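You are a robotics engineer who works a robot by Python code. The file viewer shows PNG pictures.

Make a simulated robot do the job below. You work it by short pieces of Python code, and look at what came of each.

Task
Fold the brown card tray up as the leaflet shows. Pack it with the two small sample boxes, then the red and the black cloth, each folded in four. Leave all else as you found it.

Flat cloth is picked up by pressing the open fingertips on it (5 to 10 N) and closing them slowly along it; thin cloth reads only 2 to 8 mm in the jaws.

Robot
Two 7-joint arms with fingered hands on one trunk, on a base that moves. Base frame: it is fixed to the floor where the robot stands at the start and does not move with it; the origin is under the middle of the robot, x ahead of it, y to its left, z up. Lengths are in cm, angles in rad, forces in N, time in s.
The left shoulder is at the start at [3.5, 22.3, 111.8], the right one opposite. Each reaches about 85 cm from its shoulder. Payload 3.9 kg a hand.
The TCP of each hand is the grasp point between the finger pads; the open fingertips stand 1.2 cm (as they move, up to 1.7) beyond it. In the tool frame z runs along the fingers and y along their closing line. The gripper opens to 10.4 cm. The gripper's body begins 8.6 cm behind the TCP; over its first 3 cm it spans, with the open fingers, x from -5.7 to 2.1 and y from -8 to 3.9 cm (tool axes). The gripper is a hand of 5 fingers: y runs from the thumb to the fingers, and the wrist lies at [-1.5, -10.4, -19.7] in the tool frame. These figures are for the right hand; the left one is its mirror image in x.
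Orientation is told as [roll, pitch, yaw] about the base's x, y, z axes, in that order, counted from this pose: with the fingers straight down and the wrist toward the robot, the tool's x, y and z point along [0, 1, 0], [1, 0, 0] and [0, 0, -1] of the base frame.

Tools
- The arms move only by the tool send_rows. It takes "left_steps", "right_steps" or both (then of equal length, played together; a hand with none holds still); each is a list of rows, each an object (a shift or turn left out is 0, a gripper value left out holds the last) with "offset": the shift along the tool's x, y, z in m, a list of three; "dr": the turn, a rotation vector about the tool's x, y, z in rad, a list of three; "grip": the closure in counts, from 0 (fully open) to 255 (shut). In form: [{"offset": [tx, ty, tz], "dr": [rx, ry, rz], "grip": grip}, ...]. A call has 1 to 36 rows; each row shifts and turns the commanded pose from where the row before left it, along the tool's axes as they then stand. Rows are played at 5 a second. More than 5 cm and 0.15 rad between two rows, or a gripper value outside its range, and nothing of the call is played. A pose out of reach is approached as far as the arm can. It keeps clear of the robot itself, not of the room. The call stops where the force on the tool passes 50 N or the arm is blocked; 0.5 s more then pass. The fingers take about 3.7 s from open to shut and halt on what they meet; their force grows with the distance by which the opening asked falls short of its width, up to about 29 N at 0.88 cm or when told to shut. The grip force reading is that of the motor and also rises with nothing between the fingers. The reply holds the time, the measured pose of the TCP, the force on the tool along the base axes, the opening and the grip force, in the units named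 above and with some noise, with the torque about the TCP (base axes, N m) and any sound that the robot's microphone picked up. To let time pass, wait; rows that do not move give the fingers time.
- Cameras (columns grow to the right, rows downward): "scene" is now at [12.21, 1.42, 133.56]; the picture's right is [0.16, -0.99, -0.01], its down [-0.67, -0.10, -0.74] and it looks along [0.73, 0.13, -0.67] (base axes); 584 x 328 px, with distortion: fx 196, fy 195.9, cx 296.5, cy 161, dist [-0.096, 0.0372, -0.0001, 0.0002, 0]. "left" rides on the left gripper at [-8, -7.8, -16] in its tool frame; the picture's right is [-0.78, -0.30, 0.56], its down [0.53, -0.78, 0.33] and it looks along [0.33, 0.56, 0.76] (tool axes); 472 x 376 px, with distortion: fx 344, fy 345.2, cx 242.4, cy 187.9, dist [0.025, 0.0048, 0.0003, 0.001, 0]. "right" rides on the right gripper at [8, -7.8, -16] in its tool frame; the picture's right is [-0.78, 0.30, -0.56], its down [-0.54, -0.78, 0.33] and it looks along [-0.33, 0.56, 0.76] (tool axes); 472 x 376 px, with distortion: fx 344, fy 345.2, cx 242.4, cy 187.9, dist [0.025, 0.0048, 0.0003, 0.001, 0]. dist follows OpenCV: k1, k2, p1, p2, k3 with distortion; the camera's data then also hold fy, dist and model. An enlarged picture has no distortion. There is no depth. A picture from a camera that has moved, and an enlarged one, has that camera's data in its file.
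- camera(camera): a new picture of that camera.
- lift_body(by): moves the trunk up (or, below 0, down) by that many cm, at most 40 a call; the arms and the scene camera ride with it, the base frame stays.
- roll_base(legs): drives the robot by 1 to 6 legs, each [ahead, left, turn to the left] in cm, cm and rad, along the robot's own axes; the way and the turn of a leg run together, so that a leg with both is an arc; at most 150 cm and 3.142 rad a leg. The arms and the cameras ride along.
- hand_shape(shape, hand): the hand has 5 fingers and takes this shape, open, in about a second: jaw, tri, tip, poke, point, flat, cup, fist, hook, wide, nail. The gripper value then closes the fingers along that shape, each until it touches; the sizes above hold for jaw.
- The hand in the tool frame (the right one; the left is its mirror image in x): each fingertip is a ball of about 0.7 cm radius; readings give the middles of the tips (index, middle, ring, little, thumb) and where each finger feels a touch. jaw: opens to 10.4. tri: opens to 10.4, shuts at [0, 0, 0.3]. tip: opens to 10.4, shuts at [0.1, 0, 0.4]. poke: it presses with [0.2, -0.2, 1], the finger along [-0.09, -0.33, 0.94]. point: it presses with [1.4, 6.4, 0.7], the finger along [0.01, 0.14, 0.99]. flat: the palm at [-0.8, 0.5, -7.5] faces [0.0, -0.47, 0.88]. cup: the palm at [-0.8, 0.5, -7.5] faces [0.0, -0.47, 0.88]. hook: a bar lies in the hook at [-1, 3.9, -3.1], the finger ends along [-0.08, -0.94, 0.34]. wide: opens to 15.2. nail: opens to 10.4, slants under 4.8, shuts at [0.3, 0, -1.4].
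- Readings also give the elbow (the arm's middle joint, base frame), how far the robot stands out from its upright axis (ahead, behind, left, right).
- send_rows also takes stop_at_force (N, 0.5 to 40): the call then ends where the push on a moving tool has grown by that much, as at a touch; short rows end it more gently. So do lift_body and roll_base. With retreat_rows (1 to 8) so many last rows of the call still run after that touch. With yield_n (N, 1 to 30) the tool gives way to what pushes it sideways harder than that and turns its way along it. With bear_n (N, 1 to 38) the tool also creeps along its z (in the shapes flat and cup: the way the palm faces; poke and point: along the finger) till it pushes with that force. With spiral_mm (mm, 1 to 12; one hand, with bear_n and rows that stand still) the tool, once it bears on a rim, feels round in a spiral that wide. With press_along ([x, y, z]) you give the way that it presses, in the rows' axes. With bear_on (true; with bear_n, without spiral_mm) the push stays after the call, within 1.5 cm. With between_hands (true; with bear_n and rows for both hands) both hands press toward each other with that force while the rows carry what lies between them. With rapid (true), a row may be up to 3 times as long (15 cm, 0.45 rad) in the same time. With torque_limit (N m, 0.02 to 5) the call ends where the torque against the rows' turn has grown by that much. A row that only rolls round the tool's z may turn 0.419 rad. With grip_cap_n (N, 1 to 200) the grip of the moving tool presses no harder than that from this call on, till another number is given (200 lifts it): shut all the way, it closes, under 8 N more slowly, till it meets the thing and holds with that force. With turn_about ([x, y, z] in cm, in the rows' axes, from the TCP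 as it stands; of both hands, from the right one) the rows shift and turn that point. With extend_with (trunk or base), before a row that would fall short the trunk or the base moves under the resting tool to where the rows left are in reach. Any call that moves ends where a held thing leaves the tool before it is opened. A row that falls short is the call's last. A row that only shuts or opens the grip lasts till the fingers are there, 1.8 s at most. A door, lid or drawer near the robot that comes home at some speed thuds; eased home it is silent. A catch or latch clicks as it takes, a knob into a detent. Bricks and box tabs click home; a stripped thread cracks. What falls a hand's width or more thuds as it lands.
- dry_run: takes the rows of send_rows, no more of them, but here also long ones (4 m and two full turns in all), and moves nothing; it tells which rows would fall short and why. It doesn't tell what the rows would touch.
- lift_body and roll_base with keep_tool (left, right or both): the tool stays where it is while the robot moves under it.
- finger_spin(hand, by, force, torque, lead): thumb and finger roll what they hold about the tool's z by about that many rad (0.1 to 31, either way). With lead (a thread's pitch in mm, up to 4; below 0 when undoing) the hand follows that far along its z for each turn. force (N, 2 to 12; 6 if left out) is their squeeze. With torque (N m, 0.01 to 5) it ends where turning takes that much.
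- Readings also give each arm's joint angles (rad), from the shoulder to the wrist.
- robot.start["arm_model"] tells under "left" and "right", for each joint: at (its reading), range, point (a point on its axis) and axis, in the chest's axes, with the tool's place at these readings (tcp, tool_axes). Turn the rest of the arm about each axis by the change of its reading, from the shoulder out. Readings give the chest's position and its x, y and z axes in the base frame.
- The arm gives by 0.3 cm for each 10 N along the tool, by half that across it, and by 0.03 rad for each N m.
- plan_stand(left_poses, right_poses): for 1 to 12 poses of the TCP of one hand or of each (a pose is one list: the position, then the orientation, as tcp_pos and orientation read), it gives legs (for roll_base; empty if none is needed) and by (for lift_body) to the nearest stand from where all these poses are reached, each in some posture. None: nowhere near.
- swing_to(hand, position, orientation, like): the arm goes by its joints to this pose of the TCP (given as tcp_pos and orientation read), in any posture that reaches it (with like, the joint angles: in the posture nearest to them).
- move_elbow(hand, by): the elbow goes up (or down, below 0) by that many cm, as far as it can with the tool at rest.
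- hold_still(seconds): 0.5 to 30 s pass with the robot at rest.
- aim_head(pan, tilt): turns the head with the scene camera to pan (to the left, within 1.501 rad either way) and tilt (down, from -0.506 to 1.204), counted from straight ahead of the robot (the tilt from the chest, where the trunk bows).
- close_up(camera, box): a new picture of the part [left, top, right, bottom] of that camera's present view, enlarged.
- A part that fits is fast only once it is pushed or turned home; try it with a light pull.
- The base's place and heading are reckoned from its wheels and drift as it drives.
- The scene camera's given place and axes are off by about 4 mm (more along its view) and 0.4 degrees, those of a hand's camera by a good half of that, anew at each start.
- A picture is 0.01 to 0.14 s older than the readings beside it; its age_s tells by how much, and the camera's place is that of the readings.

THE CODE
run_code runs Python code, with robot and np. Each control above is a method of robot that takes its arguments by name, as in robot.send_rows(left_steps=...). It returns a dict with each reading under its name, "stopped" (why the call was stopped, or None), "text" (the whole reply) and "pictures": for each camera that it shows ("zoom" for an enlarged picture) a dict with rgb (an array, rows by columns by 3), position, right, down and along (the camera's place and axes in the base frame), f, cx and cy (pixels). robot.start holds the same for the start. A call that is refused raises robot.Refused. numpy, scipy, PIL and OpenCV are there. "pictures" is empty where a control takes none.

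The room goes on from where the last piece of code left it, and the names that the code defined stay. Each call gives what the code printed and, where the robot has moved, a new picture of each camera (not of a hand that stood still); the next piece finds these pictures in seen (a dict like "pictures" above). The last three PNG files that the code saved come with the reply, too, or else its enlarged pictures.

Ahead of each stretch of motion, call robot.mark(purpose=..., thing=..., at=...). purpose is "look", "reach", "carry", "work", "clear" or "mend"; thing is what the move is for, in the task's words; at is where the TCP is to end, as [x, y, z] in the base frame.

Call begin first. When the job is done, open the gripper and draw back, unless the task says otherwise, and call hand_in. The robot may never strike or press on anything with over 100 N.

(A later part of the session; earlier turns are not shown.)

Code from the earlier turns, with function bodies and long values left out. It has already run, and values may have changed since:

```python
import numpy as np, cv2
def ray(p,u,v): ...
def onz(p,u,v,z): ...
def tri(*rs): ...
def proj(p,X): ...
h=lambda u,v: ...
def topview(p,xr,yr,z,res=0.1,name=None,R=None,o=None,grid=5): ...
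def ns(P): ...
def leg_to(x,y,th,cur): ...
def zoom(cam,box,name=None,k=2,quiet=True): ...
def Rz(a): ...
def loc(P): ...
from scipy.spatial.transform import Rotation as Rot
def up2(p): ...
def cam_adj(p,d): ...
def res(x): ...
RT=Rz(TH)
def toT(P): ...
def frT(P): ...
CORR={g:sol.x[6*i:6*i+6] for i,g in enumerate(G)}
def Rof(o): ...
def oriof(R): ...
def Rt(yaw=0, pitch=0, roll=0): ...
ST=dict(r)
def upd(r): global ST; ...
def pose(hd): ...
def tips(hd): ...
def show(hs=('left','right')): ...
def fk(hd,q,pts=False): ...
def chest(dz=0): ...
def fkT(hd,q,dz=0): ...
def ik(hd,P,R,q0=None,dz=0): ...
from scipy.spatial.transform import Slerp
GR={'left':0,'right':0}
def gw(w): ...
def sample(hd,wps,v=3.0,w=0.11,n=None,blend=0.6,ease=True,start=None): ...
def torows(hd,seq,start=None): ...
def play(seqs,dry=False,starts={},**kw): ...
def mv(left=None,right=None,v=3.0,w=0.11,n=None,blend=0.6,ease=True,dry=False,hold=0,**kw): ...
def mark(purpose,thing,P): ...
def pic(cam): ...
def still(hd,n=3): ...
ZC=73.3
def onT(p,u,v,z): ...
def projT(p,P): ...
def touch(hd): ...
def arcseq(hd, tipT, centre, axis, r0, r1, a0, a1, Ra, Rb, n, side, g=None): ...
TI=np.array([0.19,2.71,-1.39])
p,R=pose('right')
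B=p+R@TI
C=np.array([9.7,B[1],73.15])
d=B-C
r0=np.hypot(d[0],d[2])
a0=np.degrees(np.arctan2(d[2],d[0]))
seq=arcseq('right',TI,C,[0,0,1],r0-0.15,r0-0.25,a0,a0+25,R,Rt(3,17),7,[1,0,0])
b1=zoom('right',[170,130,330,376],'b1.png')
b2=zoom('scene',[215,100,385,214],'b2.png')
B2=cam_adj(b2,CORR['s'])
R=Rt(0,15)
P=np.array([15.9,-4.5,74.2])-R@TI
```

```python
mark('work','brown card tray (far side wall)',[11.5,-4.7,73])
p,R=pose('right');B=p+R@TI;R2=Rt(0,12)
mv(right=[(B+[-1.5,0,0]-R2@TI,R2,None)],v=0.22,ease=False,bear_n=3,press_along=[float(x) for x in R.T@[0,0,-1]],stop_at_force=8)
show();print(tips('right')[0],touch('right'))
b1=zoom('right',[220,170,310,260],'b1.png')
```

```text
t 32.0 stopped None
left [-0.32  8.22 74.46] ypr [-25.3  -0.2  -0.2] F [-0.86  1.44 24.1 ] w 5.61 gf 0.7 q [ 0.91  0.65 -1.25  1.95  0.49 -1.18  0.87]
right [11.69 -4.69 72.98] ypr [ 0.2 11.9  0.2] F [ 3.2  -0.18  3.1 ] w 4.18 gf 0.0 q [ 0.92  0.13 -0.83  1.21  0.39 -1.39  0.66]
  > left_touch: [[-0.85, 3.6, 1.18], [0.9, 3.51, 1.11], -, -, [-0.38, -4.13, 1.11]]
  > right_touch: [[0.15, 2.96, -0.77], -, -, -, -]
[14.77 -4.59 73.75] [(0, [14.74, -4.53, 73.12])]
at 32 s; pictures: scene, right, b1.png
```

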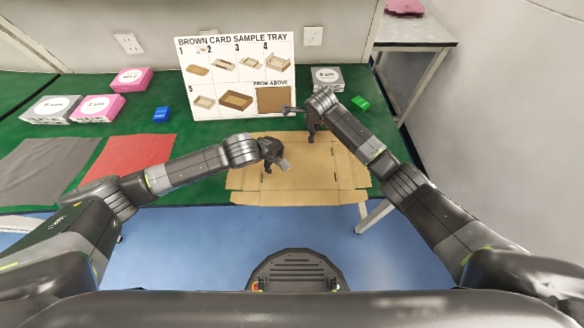

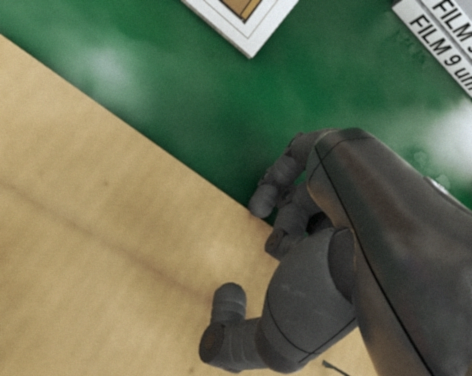

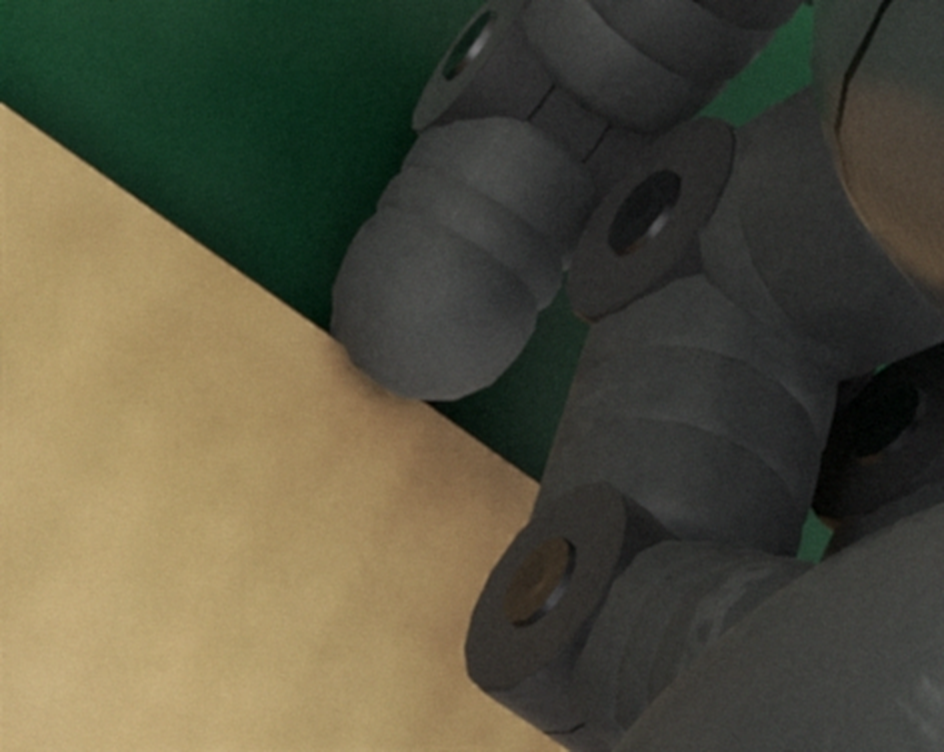

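```python
p,R=pose('right');B=p+R@TI
upd(robot.send_rows(right_steps=still('right',3),bear_n=8,press_along=[float(x) for x in R.T@[-1,0,0]]))
show(['right']);print(tips('right')[0],touch('right'))
p,R=pose('right');B=p+R@TI;R2=Rt(0,20)
mv(right=[(B+[0,0,0.7]-R2@TI,R2,None)],n=6,ease=False,bear_n=8,press_along=[float(x) for x in R.T@[-1,0,0]])
show();print(tips('right')[0],touch('right'))
b1=zoom('right',[200,150,330,280],'b1.png');b2=zoom('scene',[270,105,380,165],'b2.png')
```

```text
t 33.1 stopped None
right [11.57 -4.68 72.98] ypr [ 0.2 11.8  0.2] F [6.79 0.09 2.7 ] w 4.27 gf 0.1 q [ 0.91  0.13 -0.83  1.22  0.39 -1.4   0.66]
  > left_touch: [[-0.86, 3.56, 1.19], [0.9, 3.53, 1.11], -, -, [-0.3, -4.05, 1.12]]
  > right_touch: [[-0.05, 2.89, -0.88], -, -, -, -]
[14.69 -4.54 73.7 ] [(0, [14.58, -4.72, 73.25])]
t 34.9 stopped None
left [-0.38  8.14 74.46] ypr [-25.6  -0.2  -0.3] F [-2.71  0.42 24.7 ] w 5.63 gf 0.5 q [ 0.9   0.65 -1.25  1.95  0.49 -1.18  0.87]
right [11.39 -4.92 73.8 ] ypr [-0.5 19.9 -0.2] F [ 7.37 -1.36 -2.1 ] w 4.0 gf 0.0 q [ 0.99  0.08 -0.8   1.08  0.48 -1.49  0.6 ]
  > left_touch: [[-0.95, 3.53, 1.27], [1.07, 3.52, 1.12], -, -, [-0.31, -4.22, 1.1]]
  > right_touch: [[-0.2, 2.24, -0.67], -, -, -, -]
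[14.39 -4.93 74.14] [(0, [13.73, -5.14, 73.67])]
at 35 s; pictures: scene, right, b1.png, b2.png
```

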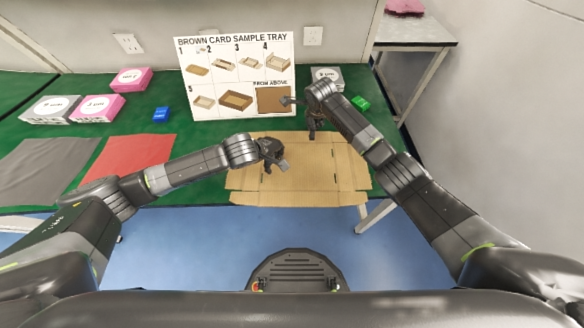

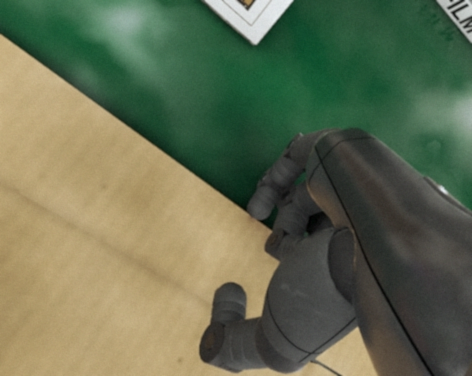

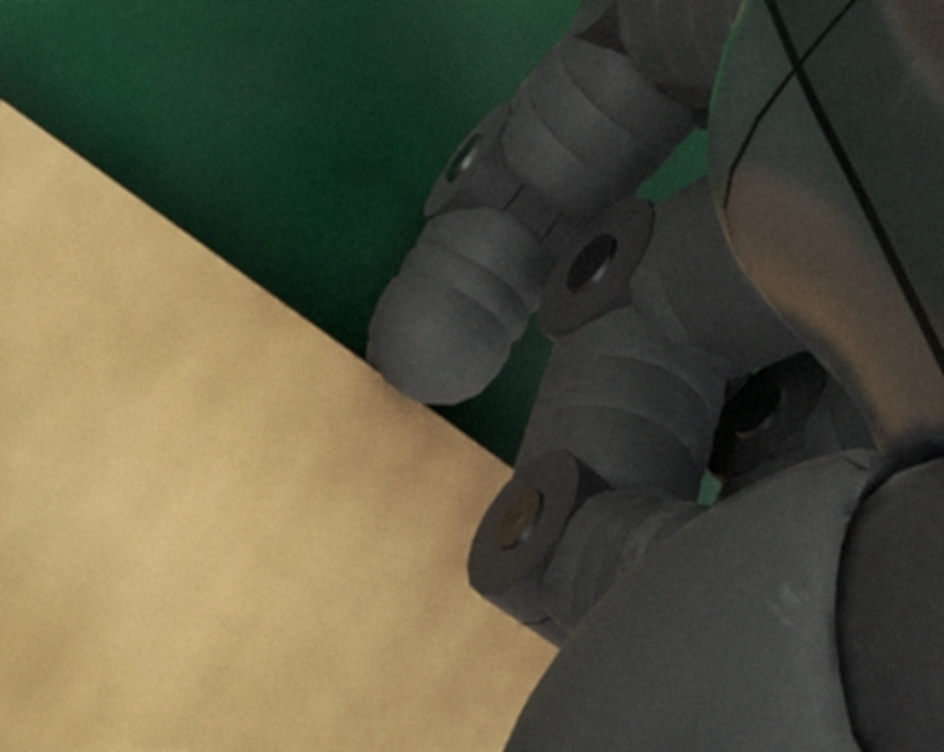

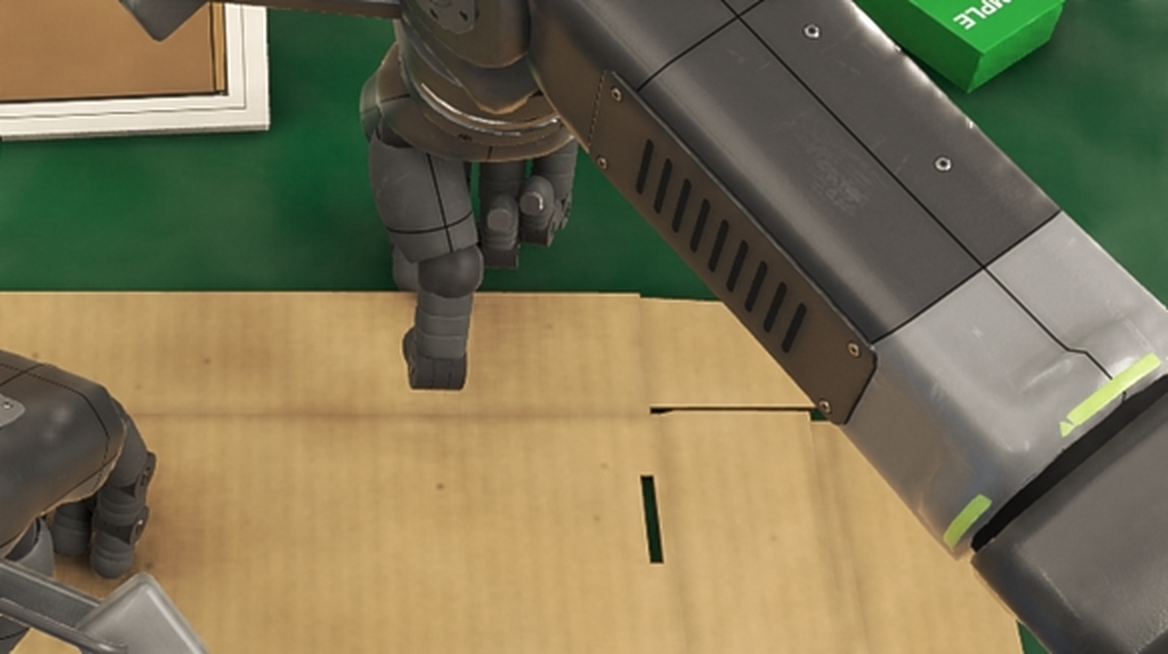

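```python
p,R=pose('right');TN=np.array([-0.2,2.24,-0.67]);N=p+R@TN
C=np.array([8.7,N[1],73.15]);d=N-C;r0=np.hypot(d[0],d[2]);a0=np.degrees(np.arctan2(d[2],d[0]));print(r0,a0)
seq=arcseq('right',TN,C,[0,0,1],r0,r0,a0,52,R,R,10,[1,0,0])
a=np.radians(25)
play({'right':seq},bear_n=6,press_along=[float(x) for x in R.T@[-np.cos(a),0,-np.sin(a)]])
show();print(tips('right')[0],touch('right'))
b1=zoom('right',[170,130,330,376],'b1.png');b2=zoom('scene',[215,100,385,214],'b2.png')
```

```text
5.053890539750746 5.892594341062423
t 37.3 stopped None
left [-0.43  8.16 74.47] ypr [-25.6  -0.2  -0.2] F [-1.75 -0.31 23.8 ] w 5.63 gf 0.9 q [ 0.9   0.65 -1.25  1.95  0.49 -1.18  0.87]
right [ 7.9  -4.7  76.75] ypr [-0.2 20.2 -0. ] F [ 0.76  0.4  -0.1 ] w 4.07 gf 0.0 q [ 0.94  0.14 -0.78  1.32  0.49 -1.64  0.66]
  > left_touch: [[-0.99, 3.5, 1.21], [1.05, 3.57, 1.16], -, -, [-0.35, -4.11, 1.06]]
[10.95 -4.56 77.15] []
at 37 s; pictures: scene, right, b1.png, b2.png
```

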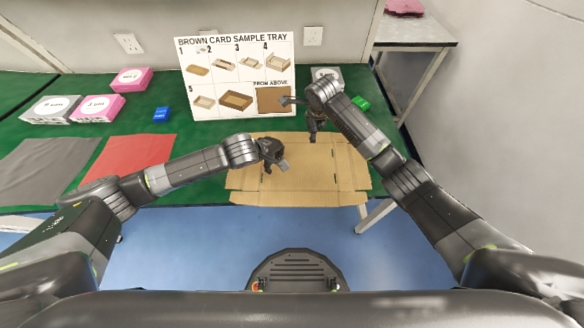

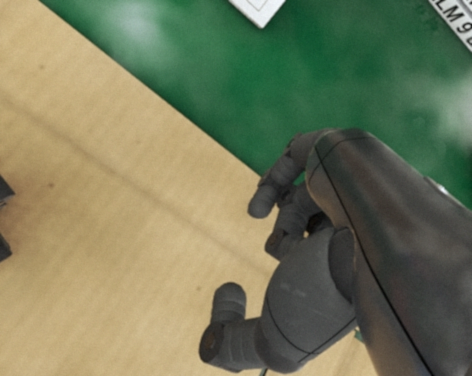

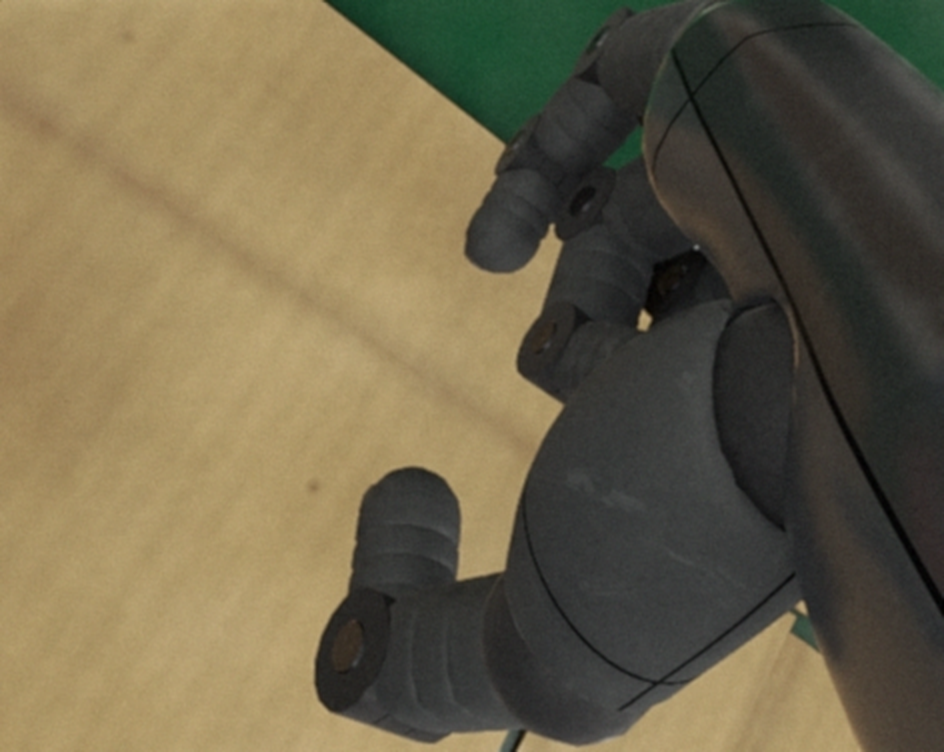

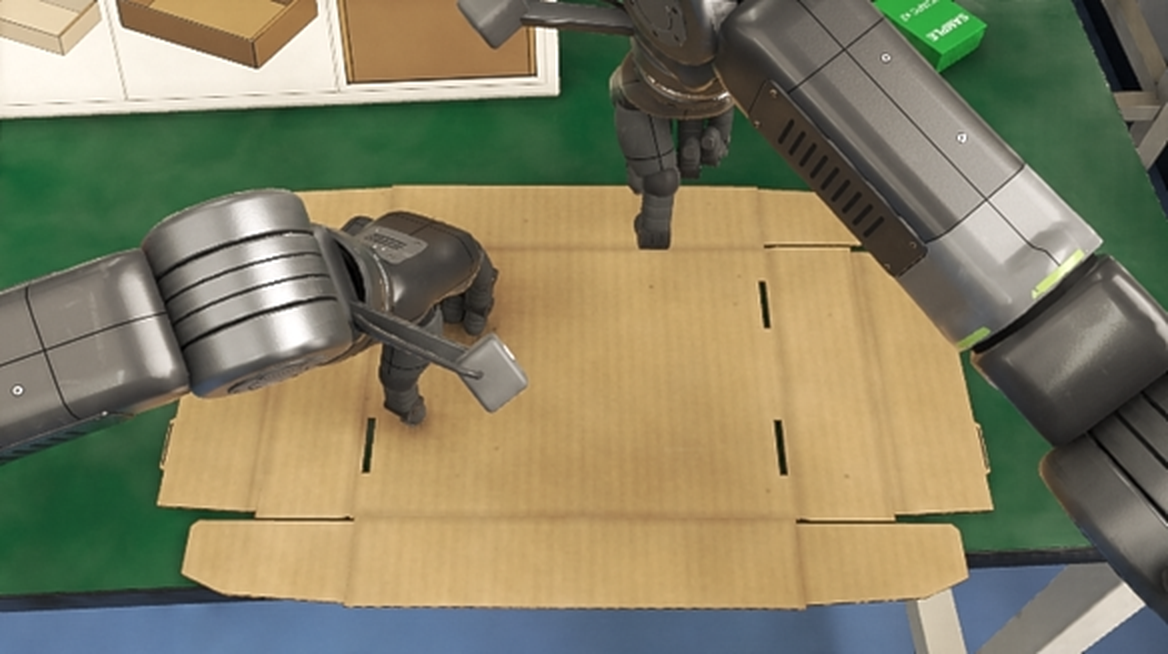

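```python
B2=cam_adj(b2,CORR['s'])
for uv in[(352,518),(797,522),(765,245),(392,186),(757,188),(345,604),(806,607)]:print(onT(B2,*uv,73.13),end=' ')
print()
TT=np.array([0.23,-2.71,-1.53])
Ra=Rt(15,-30)
def at(B,R,T): return np.array(B,float)-R@T
mark('reach','brown card tray (near side wall)',at([-15.4,-9,72.1],Ra,TT))
mv(right=[([2,-9,79],Rt(10,0),None),(at([-17.6,-9,76],Ra,TT),Ra,None),(at([-17.6,-9,72.1],Ra,TT),None,None),(at([-15.5,-9,72.1],Ra,TT),None,None)],v=2.2,blend=0.35)
show();print(tips('right')[[0,4]],touch('right'))
b2=zoom('scene',[215,120,385,234],'b2.png')
```

```text
[-10.08  13.26  73.13] [-11.47 -12.14  73.13] [  8.4  -13.12  73.13] [14.7  11.97 73.13] [ 13.36 -13.27  73.13] [-15.17  13.34  73.13] [-16.46 -11.85  73.13] 
t 41.4 stopped None
left [-0.45  8.14 74.47] ypr [-25.4  -0.2  -0.1] F [-1.24  0.71 24.5 ] w 5.63 gf 0.7 q [ 0.9   0.65 -1.25  1.94  0.49 -1.17  0.87]
right [-12.42  -8.47  72.1 ] ypr [ 14.9 -30.   -0.1] F [ 0.02 -0.28  0.6 ] w 4.07 gf 0.0 q [-0.07  0.7  -0.86  2.22 -0.7  -0.8   1.15]
  > left_touch: [[-0.91, 3.49, 1.21], [0.93, 3.48, 1.27], -, -, [-0.23, -3.99, 1.12]]
[[-10.88  -7.9   74.7 ]
 [-15.56  -9.09  71.96]] []
at 41 s; pictures: scene, right, b2.png
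```

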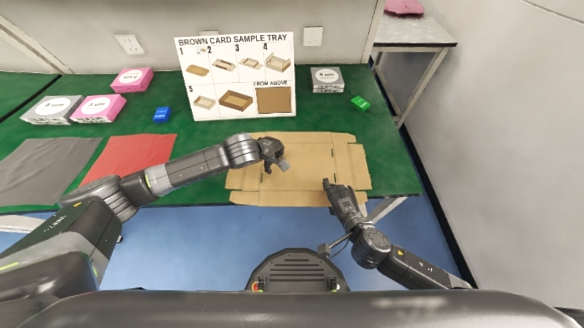

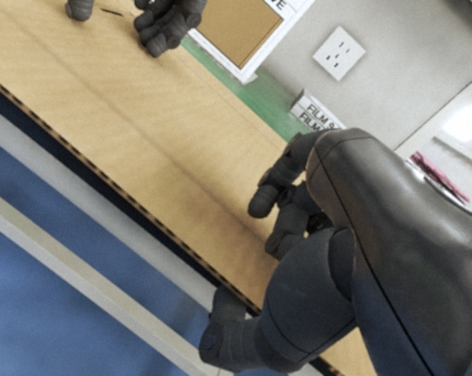

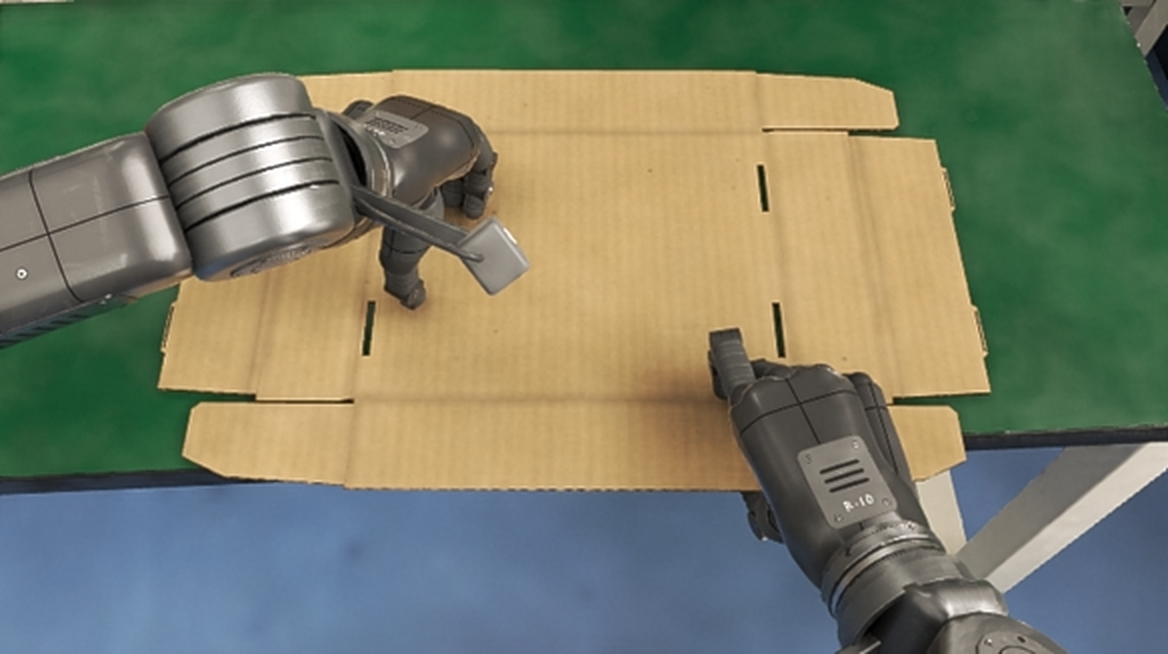

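```python
mark('work','brown card tray (near side wall)',[-6,-8.5,76.5])
CN=np.array([-11.25,-9.05,73.15])
seq=arcseq('right',TT,CN,[0,0,1],4.4,4.2,-15,35,Ra,Rt(15,-24),8,[-1,0,0])
play({'right':seq},stop_at_force=14)
show();print(tips('right')[[0,4]],touch('right'))
b2=zoom('scene',[215,120,385,234],'b2.png')
```

```text
t 43.6 stopped None
left [-0.32  8.11 74.83] ypr [-25.2  -1.6  -0.2] F [ 0.2   1.43 25.9 ] w 5.68 gf 0.9 q [ 0.9   0.65 -1.24  1.96  0.47 -1.16  0.88]
right [-11.75  -8.62  75.04] ypr [ 15.3 -24.4  -0. ] F [-4.67 -5.22 -6.6 ] w 4.2 gf 0.1 q [ 0.07  0.73 -0.89  2.34 -0.41 -0.99  0.99]
  > left_touch: [[-0.93, 3.6, 1.14], -, -, -, [-0.33, -4.15, 1.14]]
  > right_touch: [-, -, -, -, [0.13, -2.43, -2.02]]
[[ -9.97  -7.97  77.47]
 [-14.78  -9.25  75.42]] [(4, [-14.72, -9.3, 75.88])]
at 44 s; pictures: scene, right, left, b2.png
```

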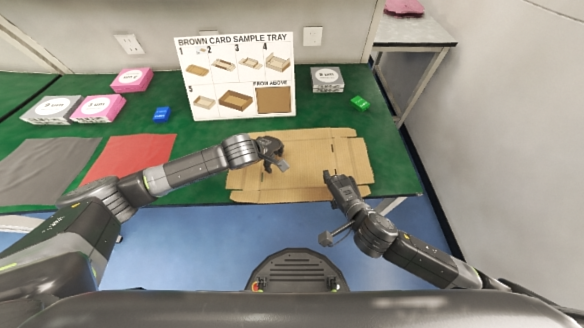

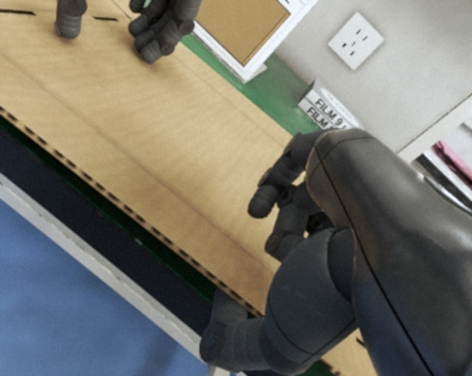

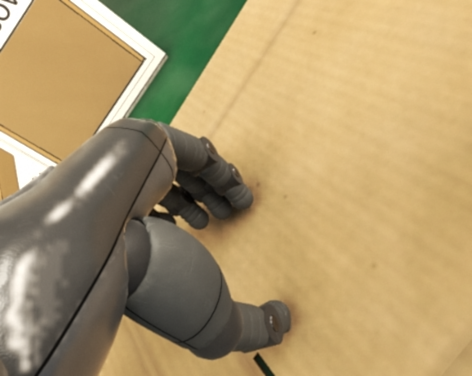

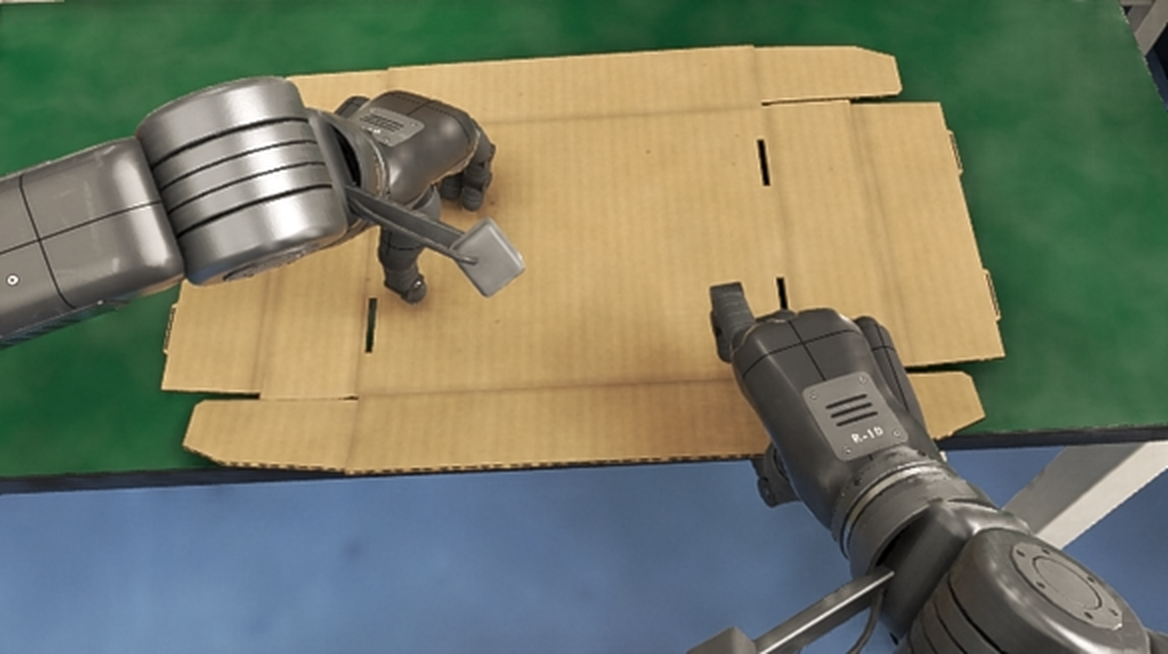

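```python
Ra=Rt(15,-29)
mark('mend','brown card tray (near side wall)',at([-15.2,-2.5,72.2],Ra,TT))
mv(right=[(at([-15.45,-9,72.3],Ra,TT),Ra,None),(at([-15.15,-2.5,72.2],Ra,TT),None,None)],v=1.3,blend=0.3)
upd(robot.send_rows(left_steps=still('left',2),bear_n=30,bear_on=True))
show();print(tips('right')[[0,4]],touch('right'))
b2=zoom('scene',[215,120,385,234],'b2.png')
```

```text
t 46.5 stopped None
left [-0.37  8.17 74.47] ypr [-25.3  -0.3  -0.1] F [ 0.29  1.08 29.6 ] w 5.68 gf 0.8 q [ 0.9   0.64 -1.25  1.94  0.49 -1.17  0.87]
right [-12.01  -1.77  72.4 ] ypr [ 14.7 -28.6  -0.1] F [-0.04 -0.5   0.6 ] w 4.09 gf 0.1 q [ 0.02  0.48 -0.98  2.17 -0.69 -0.95  1.02]
  > left_touch: [[-0.85, 3.65, 1.21], [0.84, 3.58, 1.19], -, -, [-0.31, -4.03, 1.09]]
[[-10.4   -1.19  74.96]
 [-15.05  -2.4   72.34]] []
at 47 s; pictures: scene, right, left, b2.png
```

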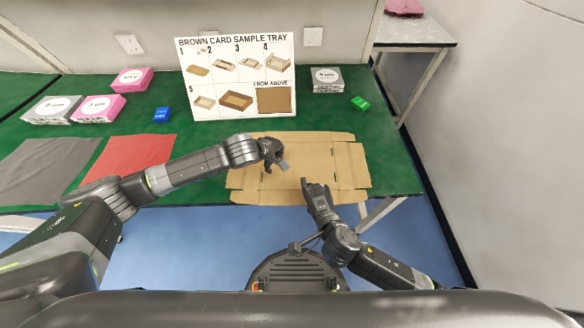

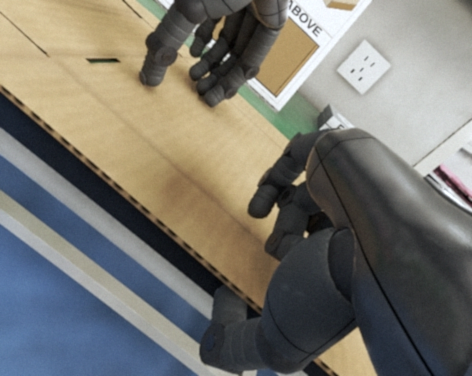

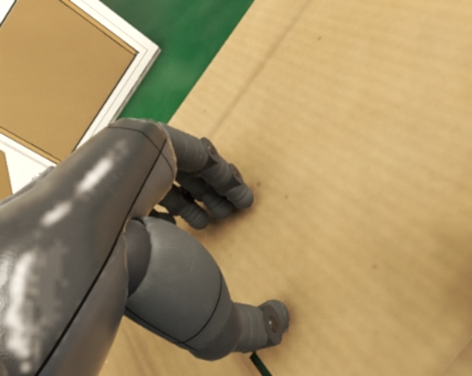

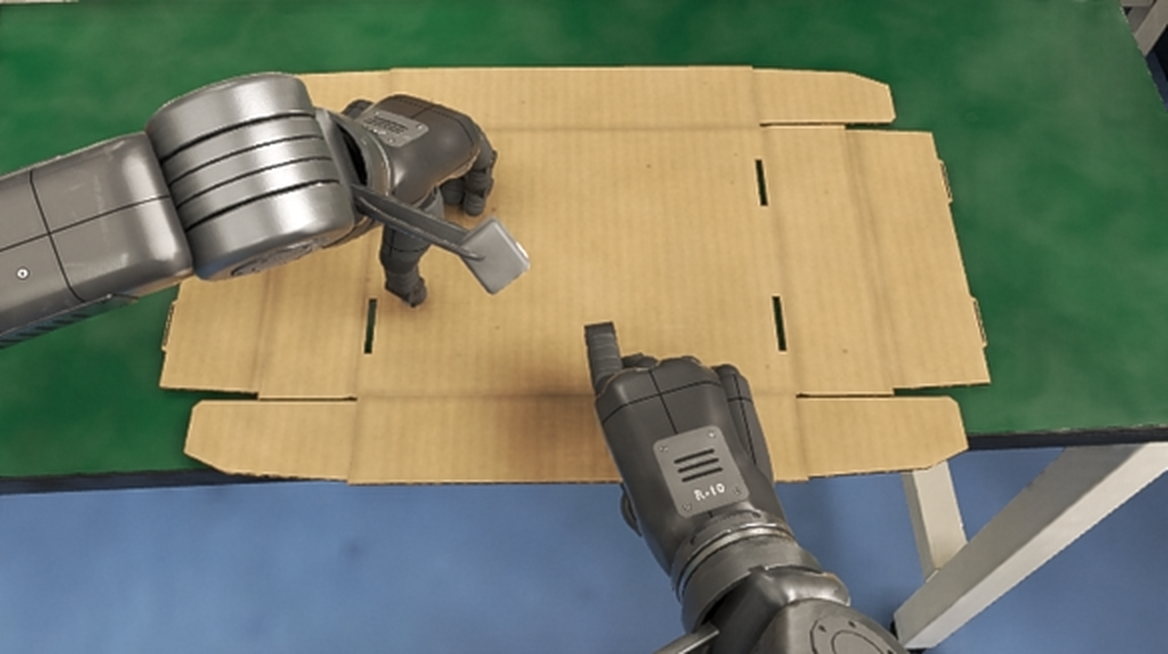

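```python
B2=cam_adj(b2,CORR['s'])
for uv in[(356,398),(798,396),(761,124),(348,484),(807,481)]:print(onT(B2,*uv,73.13),end=' ')
print()
mark('work','brown card tray (near side wall)',[-6.5,-1.8,77.5])
CN=np.array([-10.62,-2.4,73.2])
seq=arcseq('right',TT,CN,[0,0,1],4.45,4.25,-11,58,Ra,Rt(15,-26),10,[-1,0,0])
play({'right':seq},stop_at_force=16)
show();print(tips('right')[[0,4]],touch('right'))
b2=zoom('scene',[215,120,385,234],'b2.png')
```

```text
[-9.94 13.06 73.13] [-10.96 -12.37  73.13] [  8.83 -13.01  73.13] [-15.06  13.2   73.13] [-16.02 -12.07  73.13] 
t 49.1 stopped None
left [-0.33  8.15 74.47] ypr [-25.2  -0.3  -0.1] F [ 1.06  1.33 29.  ] w 5.68 gf 0.7 q [ 0.9   0.64 -1.25  1.94  0.49 -1.17  0.87]
right [-9.87 -1.93 76.48] ypr [ 15.3 -26.5  -0. ] F [-5.72 -2.94 -5.4 ] w 4.18 gf 0.0 q [ 0.13  0.47 -0.95  2.26 -0.48 -1.09  0.86]
  > left_touch: [[-0.91, 3.79, 1.21], [0.79, 3.54, 1.16], -, -, [-0.3, -3.97, 1.1]]
  > right_touch: [-, -, -, -, [0.18, -2.05, -1.15]]
[[ -8.18  -1.31  78.97]
 [-12.95  -2.43  76.74]] [(4, [-12.18, -2.37, 76.59])]
at 49 s; pictures: scene, right, b2.png
```

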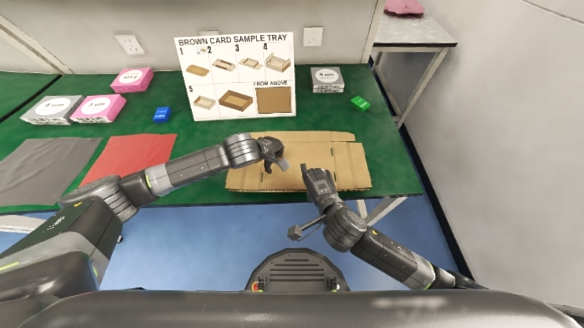

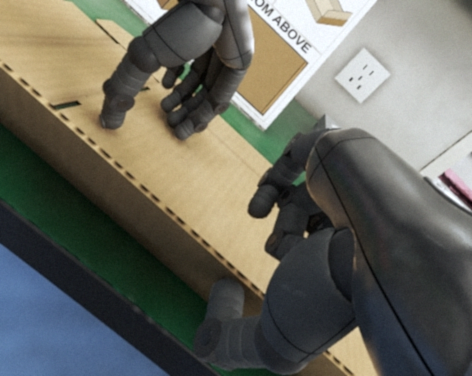

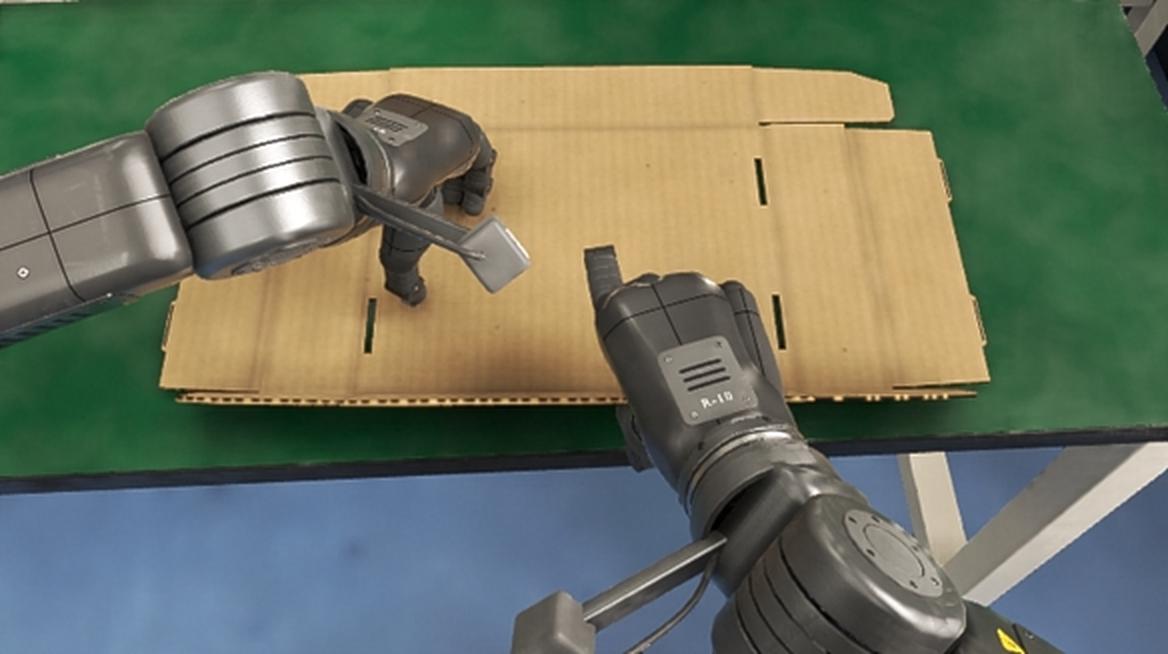

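```python
p,R=pose('right')
seq=arcseq('right',TT,CN,[0,0,1],4.25,4.3,58,103,R,Rt(15,-22),7,[-1,0,0])
play({'right':seq},stop_at_force=16)
show();print(tips('right')[[0,4]],touch('right'))
pA=pic('scene');c1=zoom('scene',[215,150,385,214],'c1.png')
p,R=pose('right')
seq=arcseq('right',TT,CN,[0,0,1],4.3,4.4,103,70,R,R,3,[-1,0,0])
play({'right':seq})
show();print(tips('right')[[0,4]],touch('right'))
c2=zoom('scene',[215,150,385,214],'c2.png')
```

```text
t 51.0 stopped None
left [-0.34  8.16 74.46] ypr [-25.3  -0.3  -0.1] F [ 1.01  0.98 28.7 ] w 5.68 gf 0.4 q [ 0.9   0.64 -1.25  1.94  0.49 -1.17  0.87]
right [-6.65 -1.6  77.27] ypr [ 14.9 -21.6   0.1] F [-6.1   0.09  0.  ] w 4.18 gf 0.1 q [ 0.27  0.42 -0.92  2.21 -0.27 -1.2   0.78]
  > left_touch: [[-0.92, 3.78, 1.15], [0.82, 3.64, 1.16], -, -, [-0.33, -4.04, 1.12]]
  > right_touch: [-, -, -, -, [0.2, -2.17, -0.79]]
[[-4.75 -0.94 79.6 ]
 [-9.86 -1.9  77.71]] [(4, [-8.93, -2.0, 77.21])]
t 52.0 stopped None
left [-0.33  8.17 74.46] ypr [-25.3  -0.3  -0.1] F [ 0.66  0.89 29.3 ] w 5.68 gf 0.9 q [ 0.9   0.64 -1.25  1.94  0.49 -1.17  0.87]
right [-8.94 -1.9  76.97] ypr [ 14.9 -21.7   0. ] F [-2.15  0.45  0.7 ] w 4.18 gf 0.0 q [ 0.21  0.44 -0.93  2.26 -0.33 -1.21  0.8 ]
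  > left_touch: [[-0.85, 3.73, 1.24], [0.94, 3.61, 1.14], -, -, [-0.32, -3.95, 1.1]]
  > right_touch: [-, -, -, -, [0.11, -2.2, -0.85]]
[[ -7.05  -1.24  79.3 ]
 [-12.14  -2.35  77.39]] [(4, [-11.25, -2.4, 76.95])]
at 52 s; pictures: scene, right, c1.png, c2.png
```

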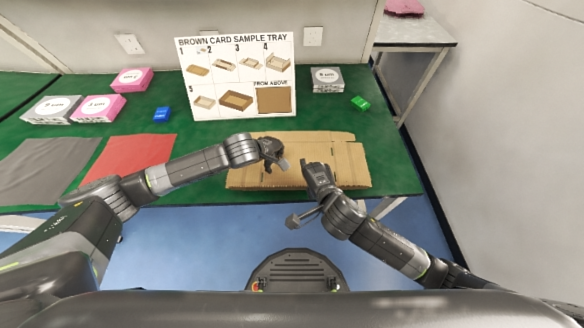

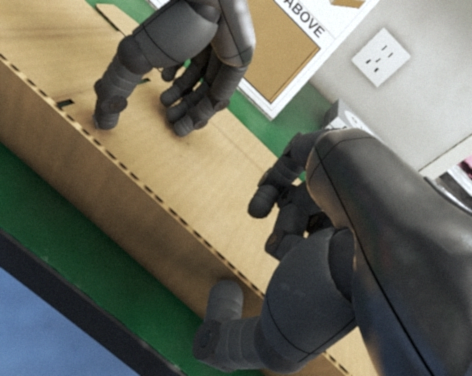

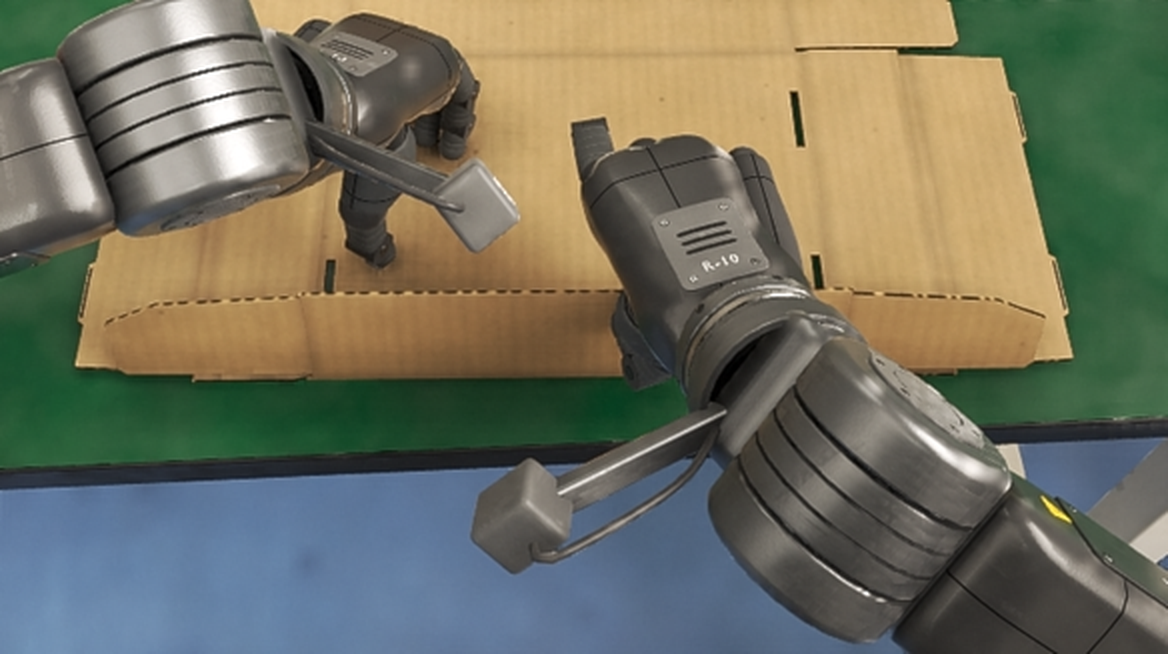

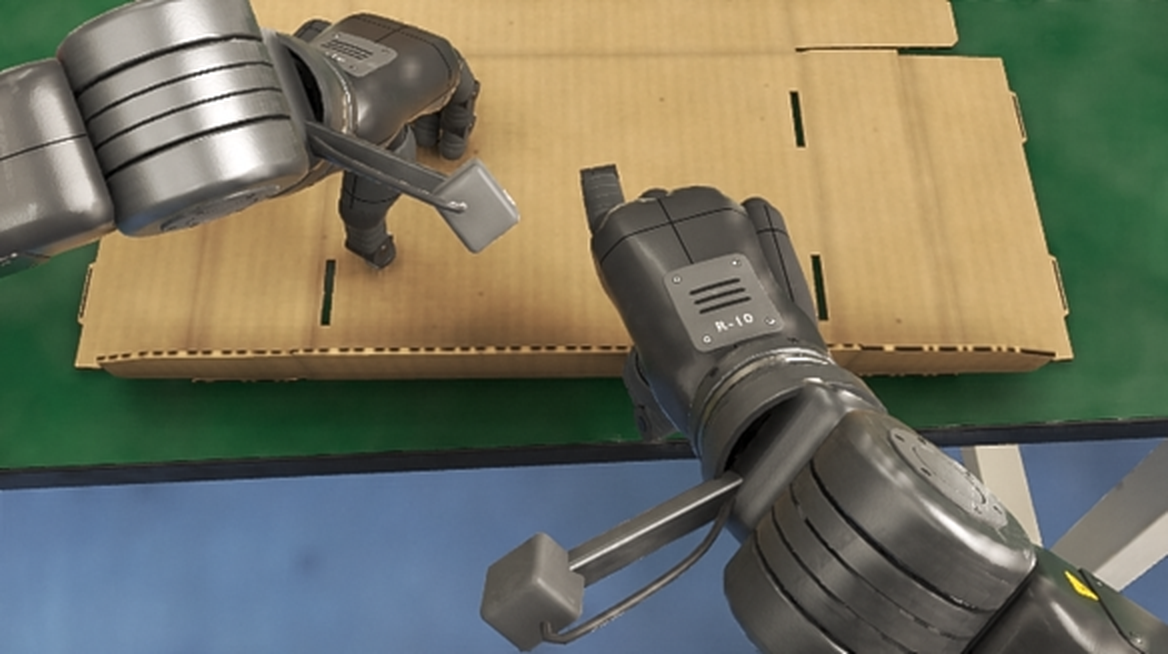

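```python
p,R=pose('right')
seq=arcseq('right',TT,CN,[0,0,1],4.4,4.3,70,130,R,Rt(15,-18),8,[-1,0,0]);seq+=[seq[-1]]*2
play({'right':seq},stop_at_force=16)
show();print(tips('right')[[0,4]],touch('right'))
c1=zoom('scene',[215,150,385,214],'c1.png')
p,R=pose('right')
seq=arcseq('right',TT,CN,[0,0,1],4.3,4.5,130,62,R,R,5,[-1,0,0])
play({'right':seq})
show();print(tips('right')[[0,4]],touch('right'))
c2=zoom('scene',[215,150,385,214],'c2.png')
```

```text
t 54.8 stopped None
left [-0.36  8.17 74.47] ypr [-25.3  -0.3  -0.1] F [ 1.17  0.56 28.4 ] w 5.7 gf 0.6 q [ 0.9   0.64 -1.25  1.94  0.49 -1.17  0.87]
right [-5.17 -1.75 75.96] ypr [ 15.1 -17.9   0.2] F [-9.11  0.77  5.1 ] w 4.09 gf 0.0 q [ 0.32  0.4  -0.89  2.14 -0.17 -1.21  0.74]
  > left_touch: [[-0.9, 3.72, 1.17], [0.92, 3.56, 1.17], -, -, [-0.28, -3.95, 1.08]]
  > right_touch: [-, -, -, -, [0.21, -2.14, -0.75]]
[[-3.13 -1.05 78.16]
 [-8.34 -2.12 76.68]] [(4, [-7.41, -2.13, 76.02])]
t 56.2 stopped None
left [-0.33  8.15 74.46] ypr [-25.3  -0.3  -0.1] F [ 0.68  1.81 31.1 ] w 5.68 gf 0.8 q [ 0.9   0.64 -1.25  1.94  0.49 -1.18  0.87]
right [-9.42 -1.95 76.32] ypr [ 15.1 -18.   -0. ] F [-0.06 -0.22  0.3 ] w 4.11 gf 0.0 q [ 0.23  0.43 -0.93  2.26 -0.26 -1.26  0.77]
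  > left_touch: [[-0.94, 3.75, 1.17], [0.95, 3.56, 1.13], -, -, [-0.32, -3.98, 1.05]]
[[ -7.39  -1.25  78.52]
 [-12.47  -2.68  76.88]] []
at 56 s; pictures: scene, right, c1.png, c2.png
```

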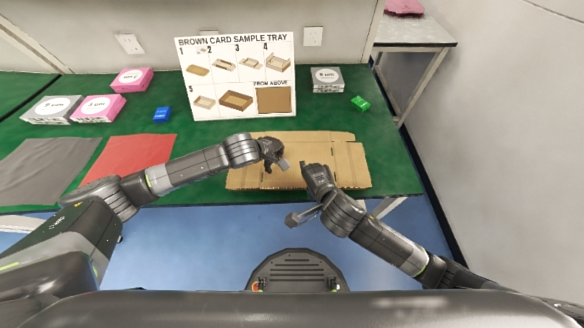

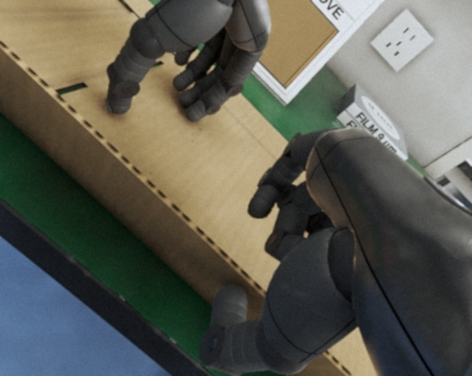

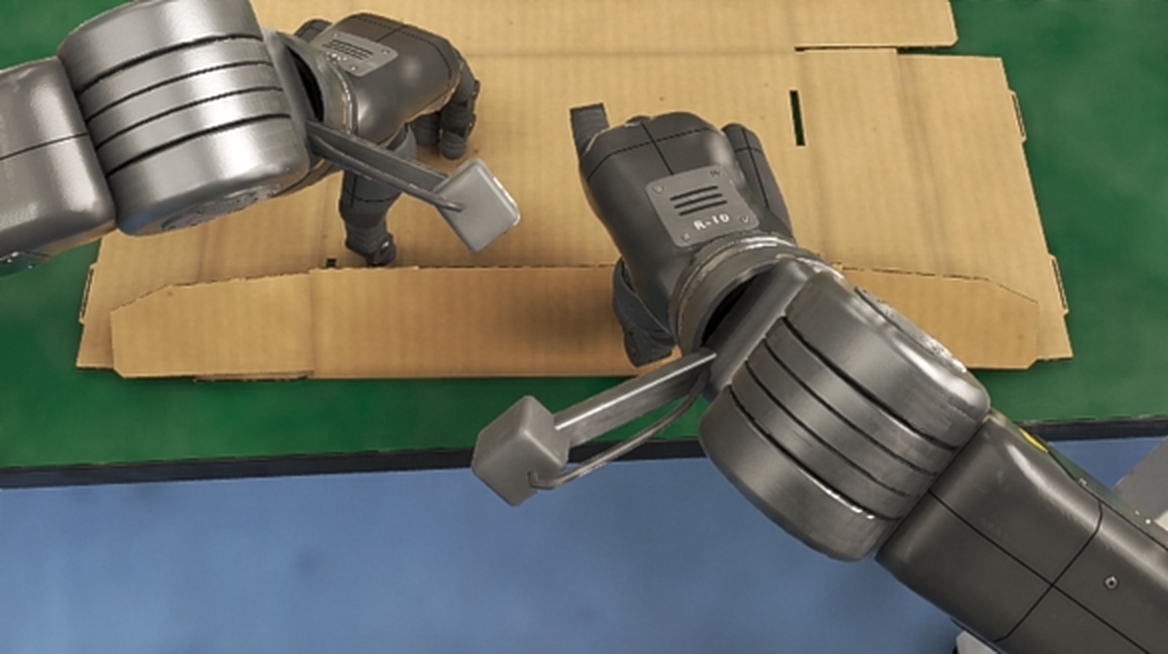

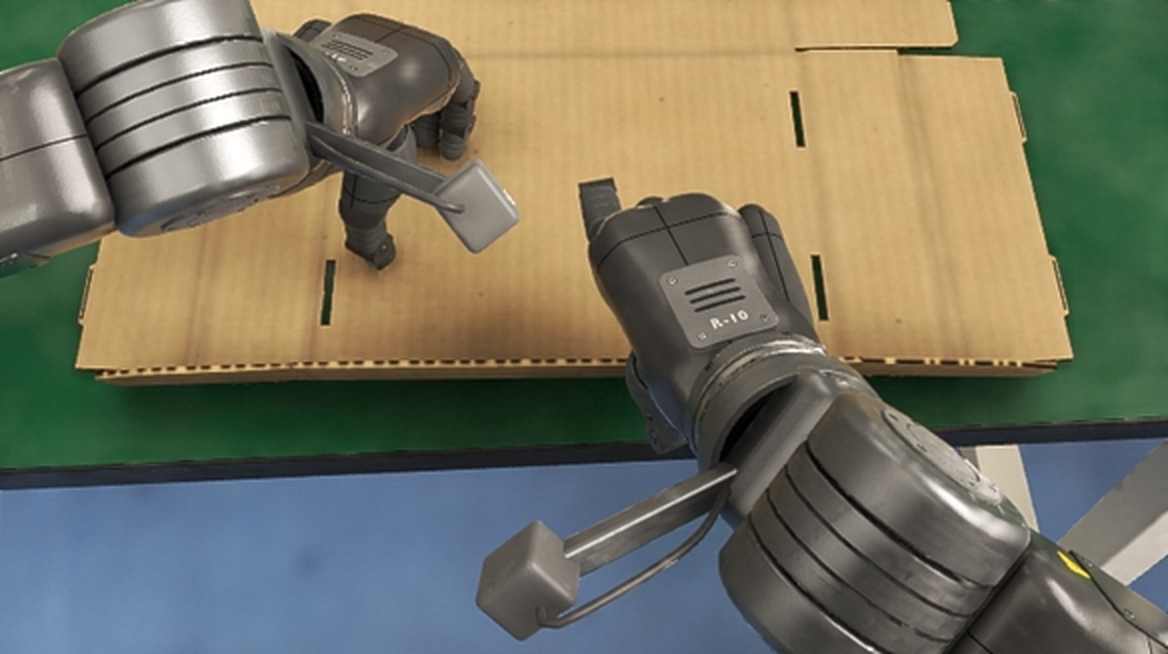

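```python
def wall_angle(p,uv,A,B,side,r=5.1):
    # crease through A,B (tray frame); side: unit vector along the flat flap
    o,d=ray(p,*uv);o=toT(o);d=d@RT;A=np.array(A,float);e=np.array(B,float)-A;e/=np.linalg.norm(e)
    op=(o-A)-e*((o-A)@e);dp=d-e*(d@e);a=dp@dp;b=2*op@dp;c=op@op-r*r;D=b*b-4*a*c
    if D<0: D=0
    out=[]
    for sg in(-1,1):
        tt=(-b+sg*np.sqrt(D))/(2*a);q=op+tt*dp;s=np.array(side,float);s-=e*(s@e);s/=np.linalg.norm(s)
        out.append((round(float(np.degrees(np.arctan2(q[2],q@s))),1),(o+tt*d).round(2).tolist()))
    return out
C1=cam_adj(c1,CORR['s']);C2=cam_adj(c2,CORR['s'])
A_=[-9.94,13.06,73.05];B_=[-10.96,-12.37,73.05]
print(wall_angle(C1,(550,267),A_,B_,[-1,0,0]));print(wall_angle(C2,(550,365),A_,B_,[-1,0,0]))
print(wall_angle(seen['right'],(130,167),[-9.94,13.06,73.2],[-10.96,-12.37,73.2],[-1,0,0]))
print(onT(C1,550,377,72.9))
c3=zoom('right',[0,0,300,330],'c3.png')
```

```text
[(151.3, [-5.76, 1.39, 75.59]), (151.3, [-5.76, 1.39, 75.59])]
[(73.0, [-11.89, 1.6, 77.93]), (-121.8, [-7.71, 1.52, 68.72])]
[(71.4, [-11.89, 4.97, 78.03]), (-163.5, [-5.32, 6.29, 71.75])]
[-10.31   1.59  72.9 ]
at 56 s; pictures: c3.png
```

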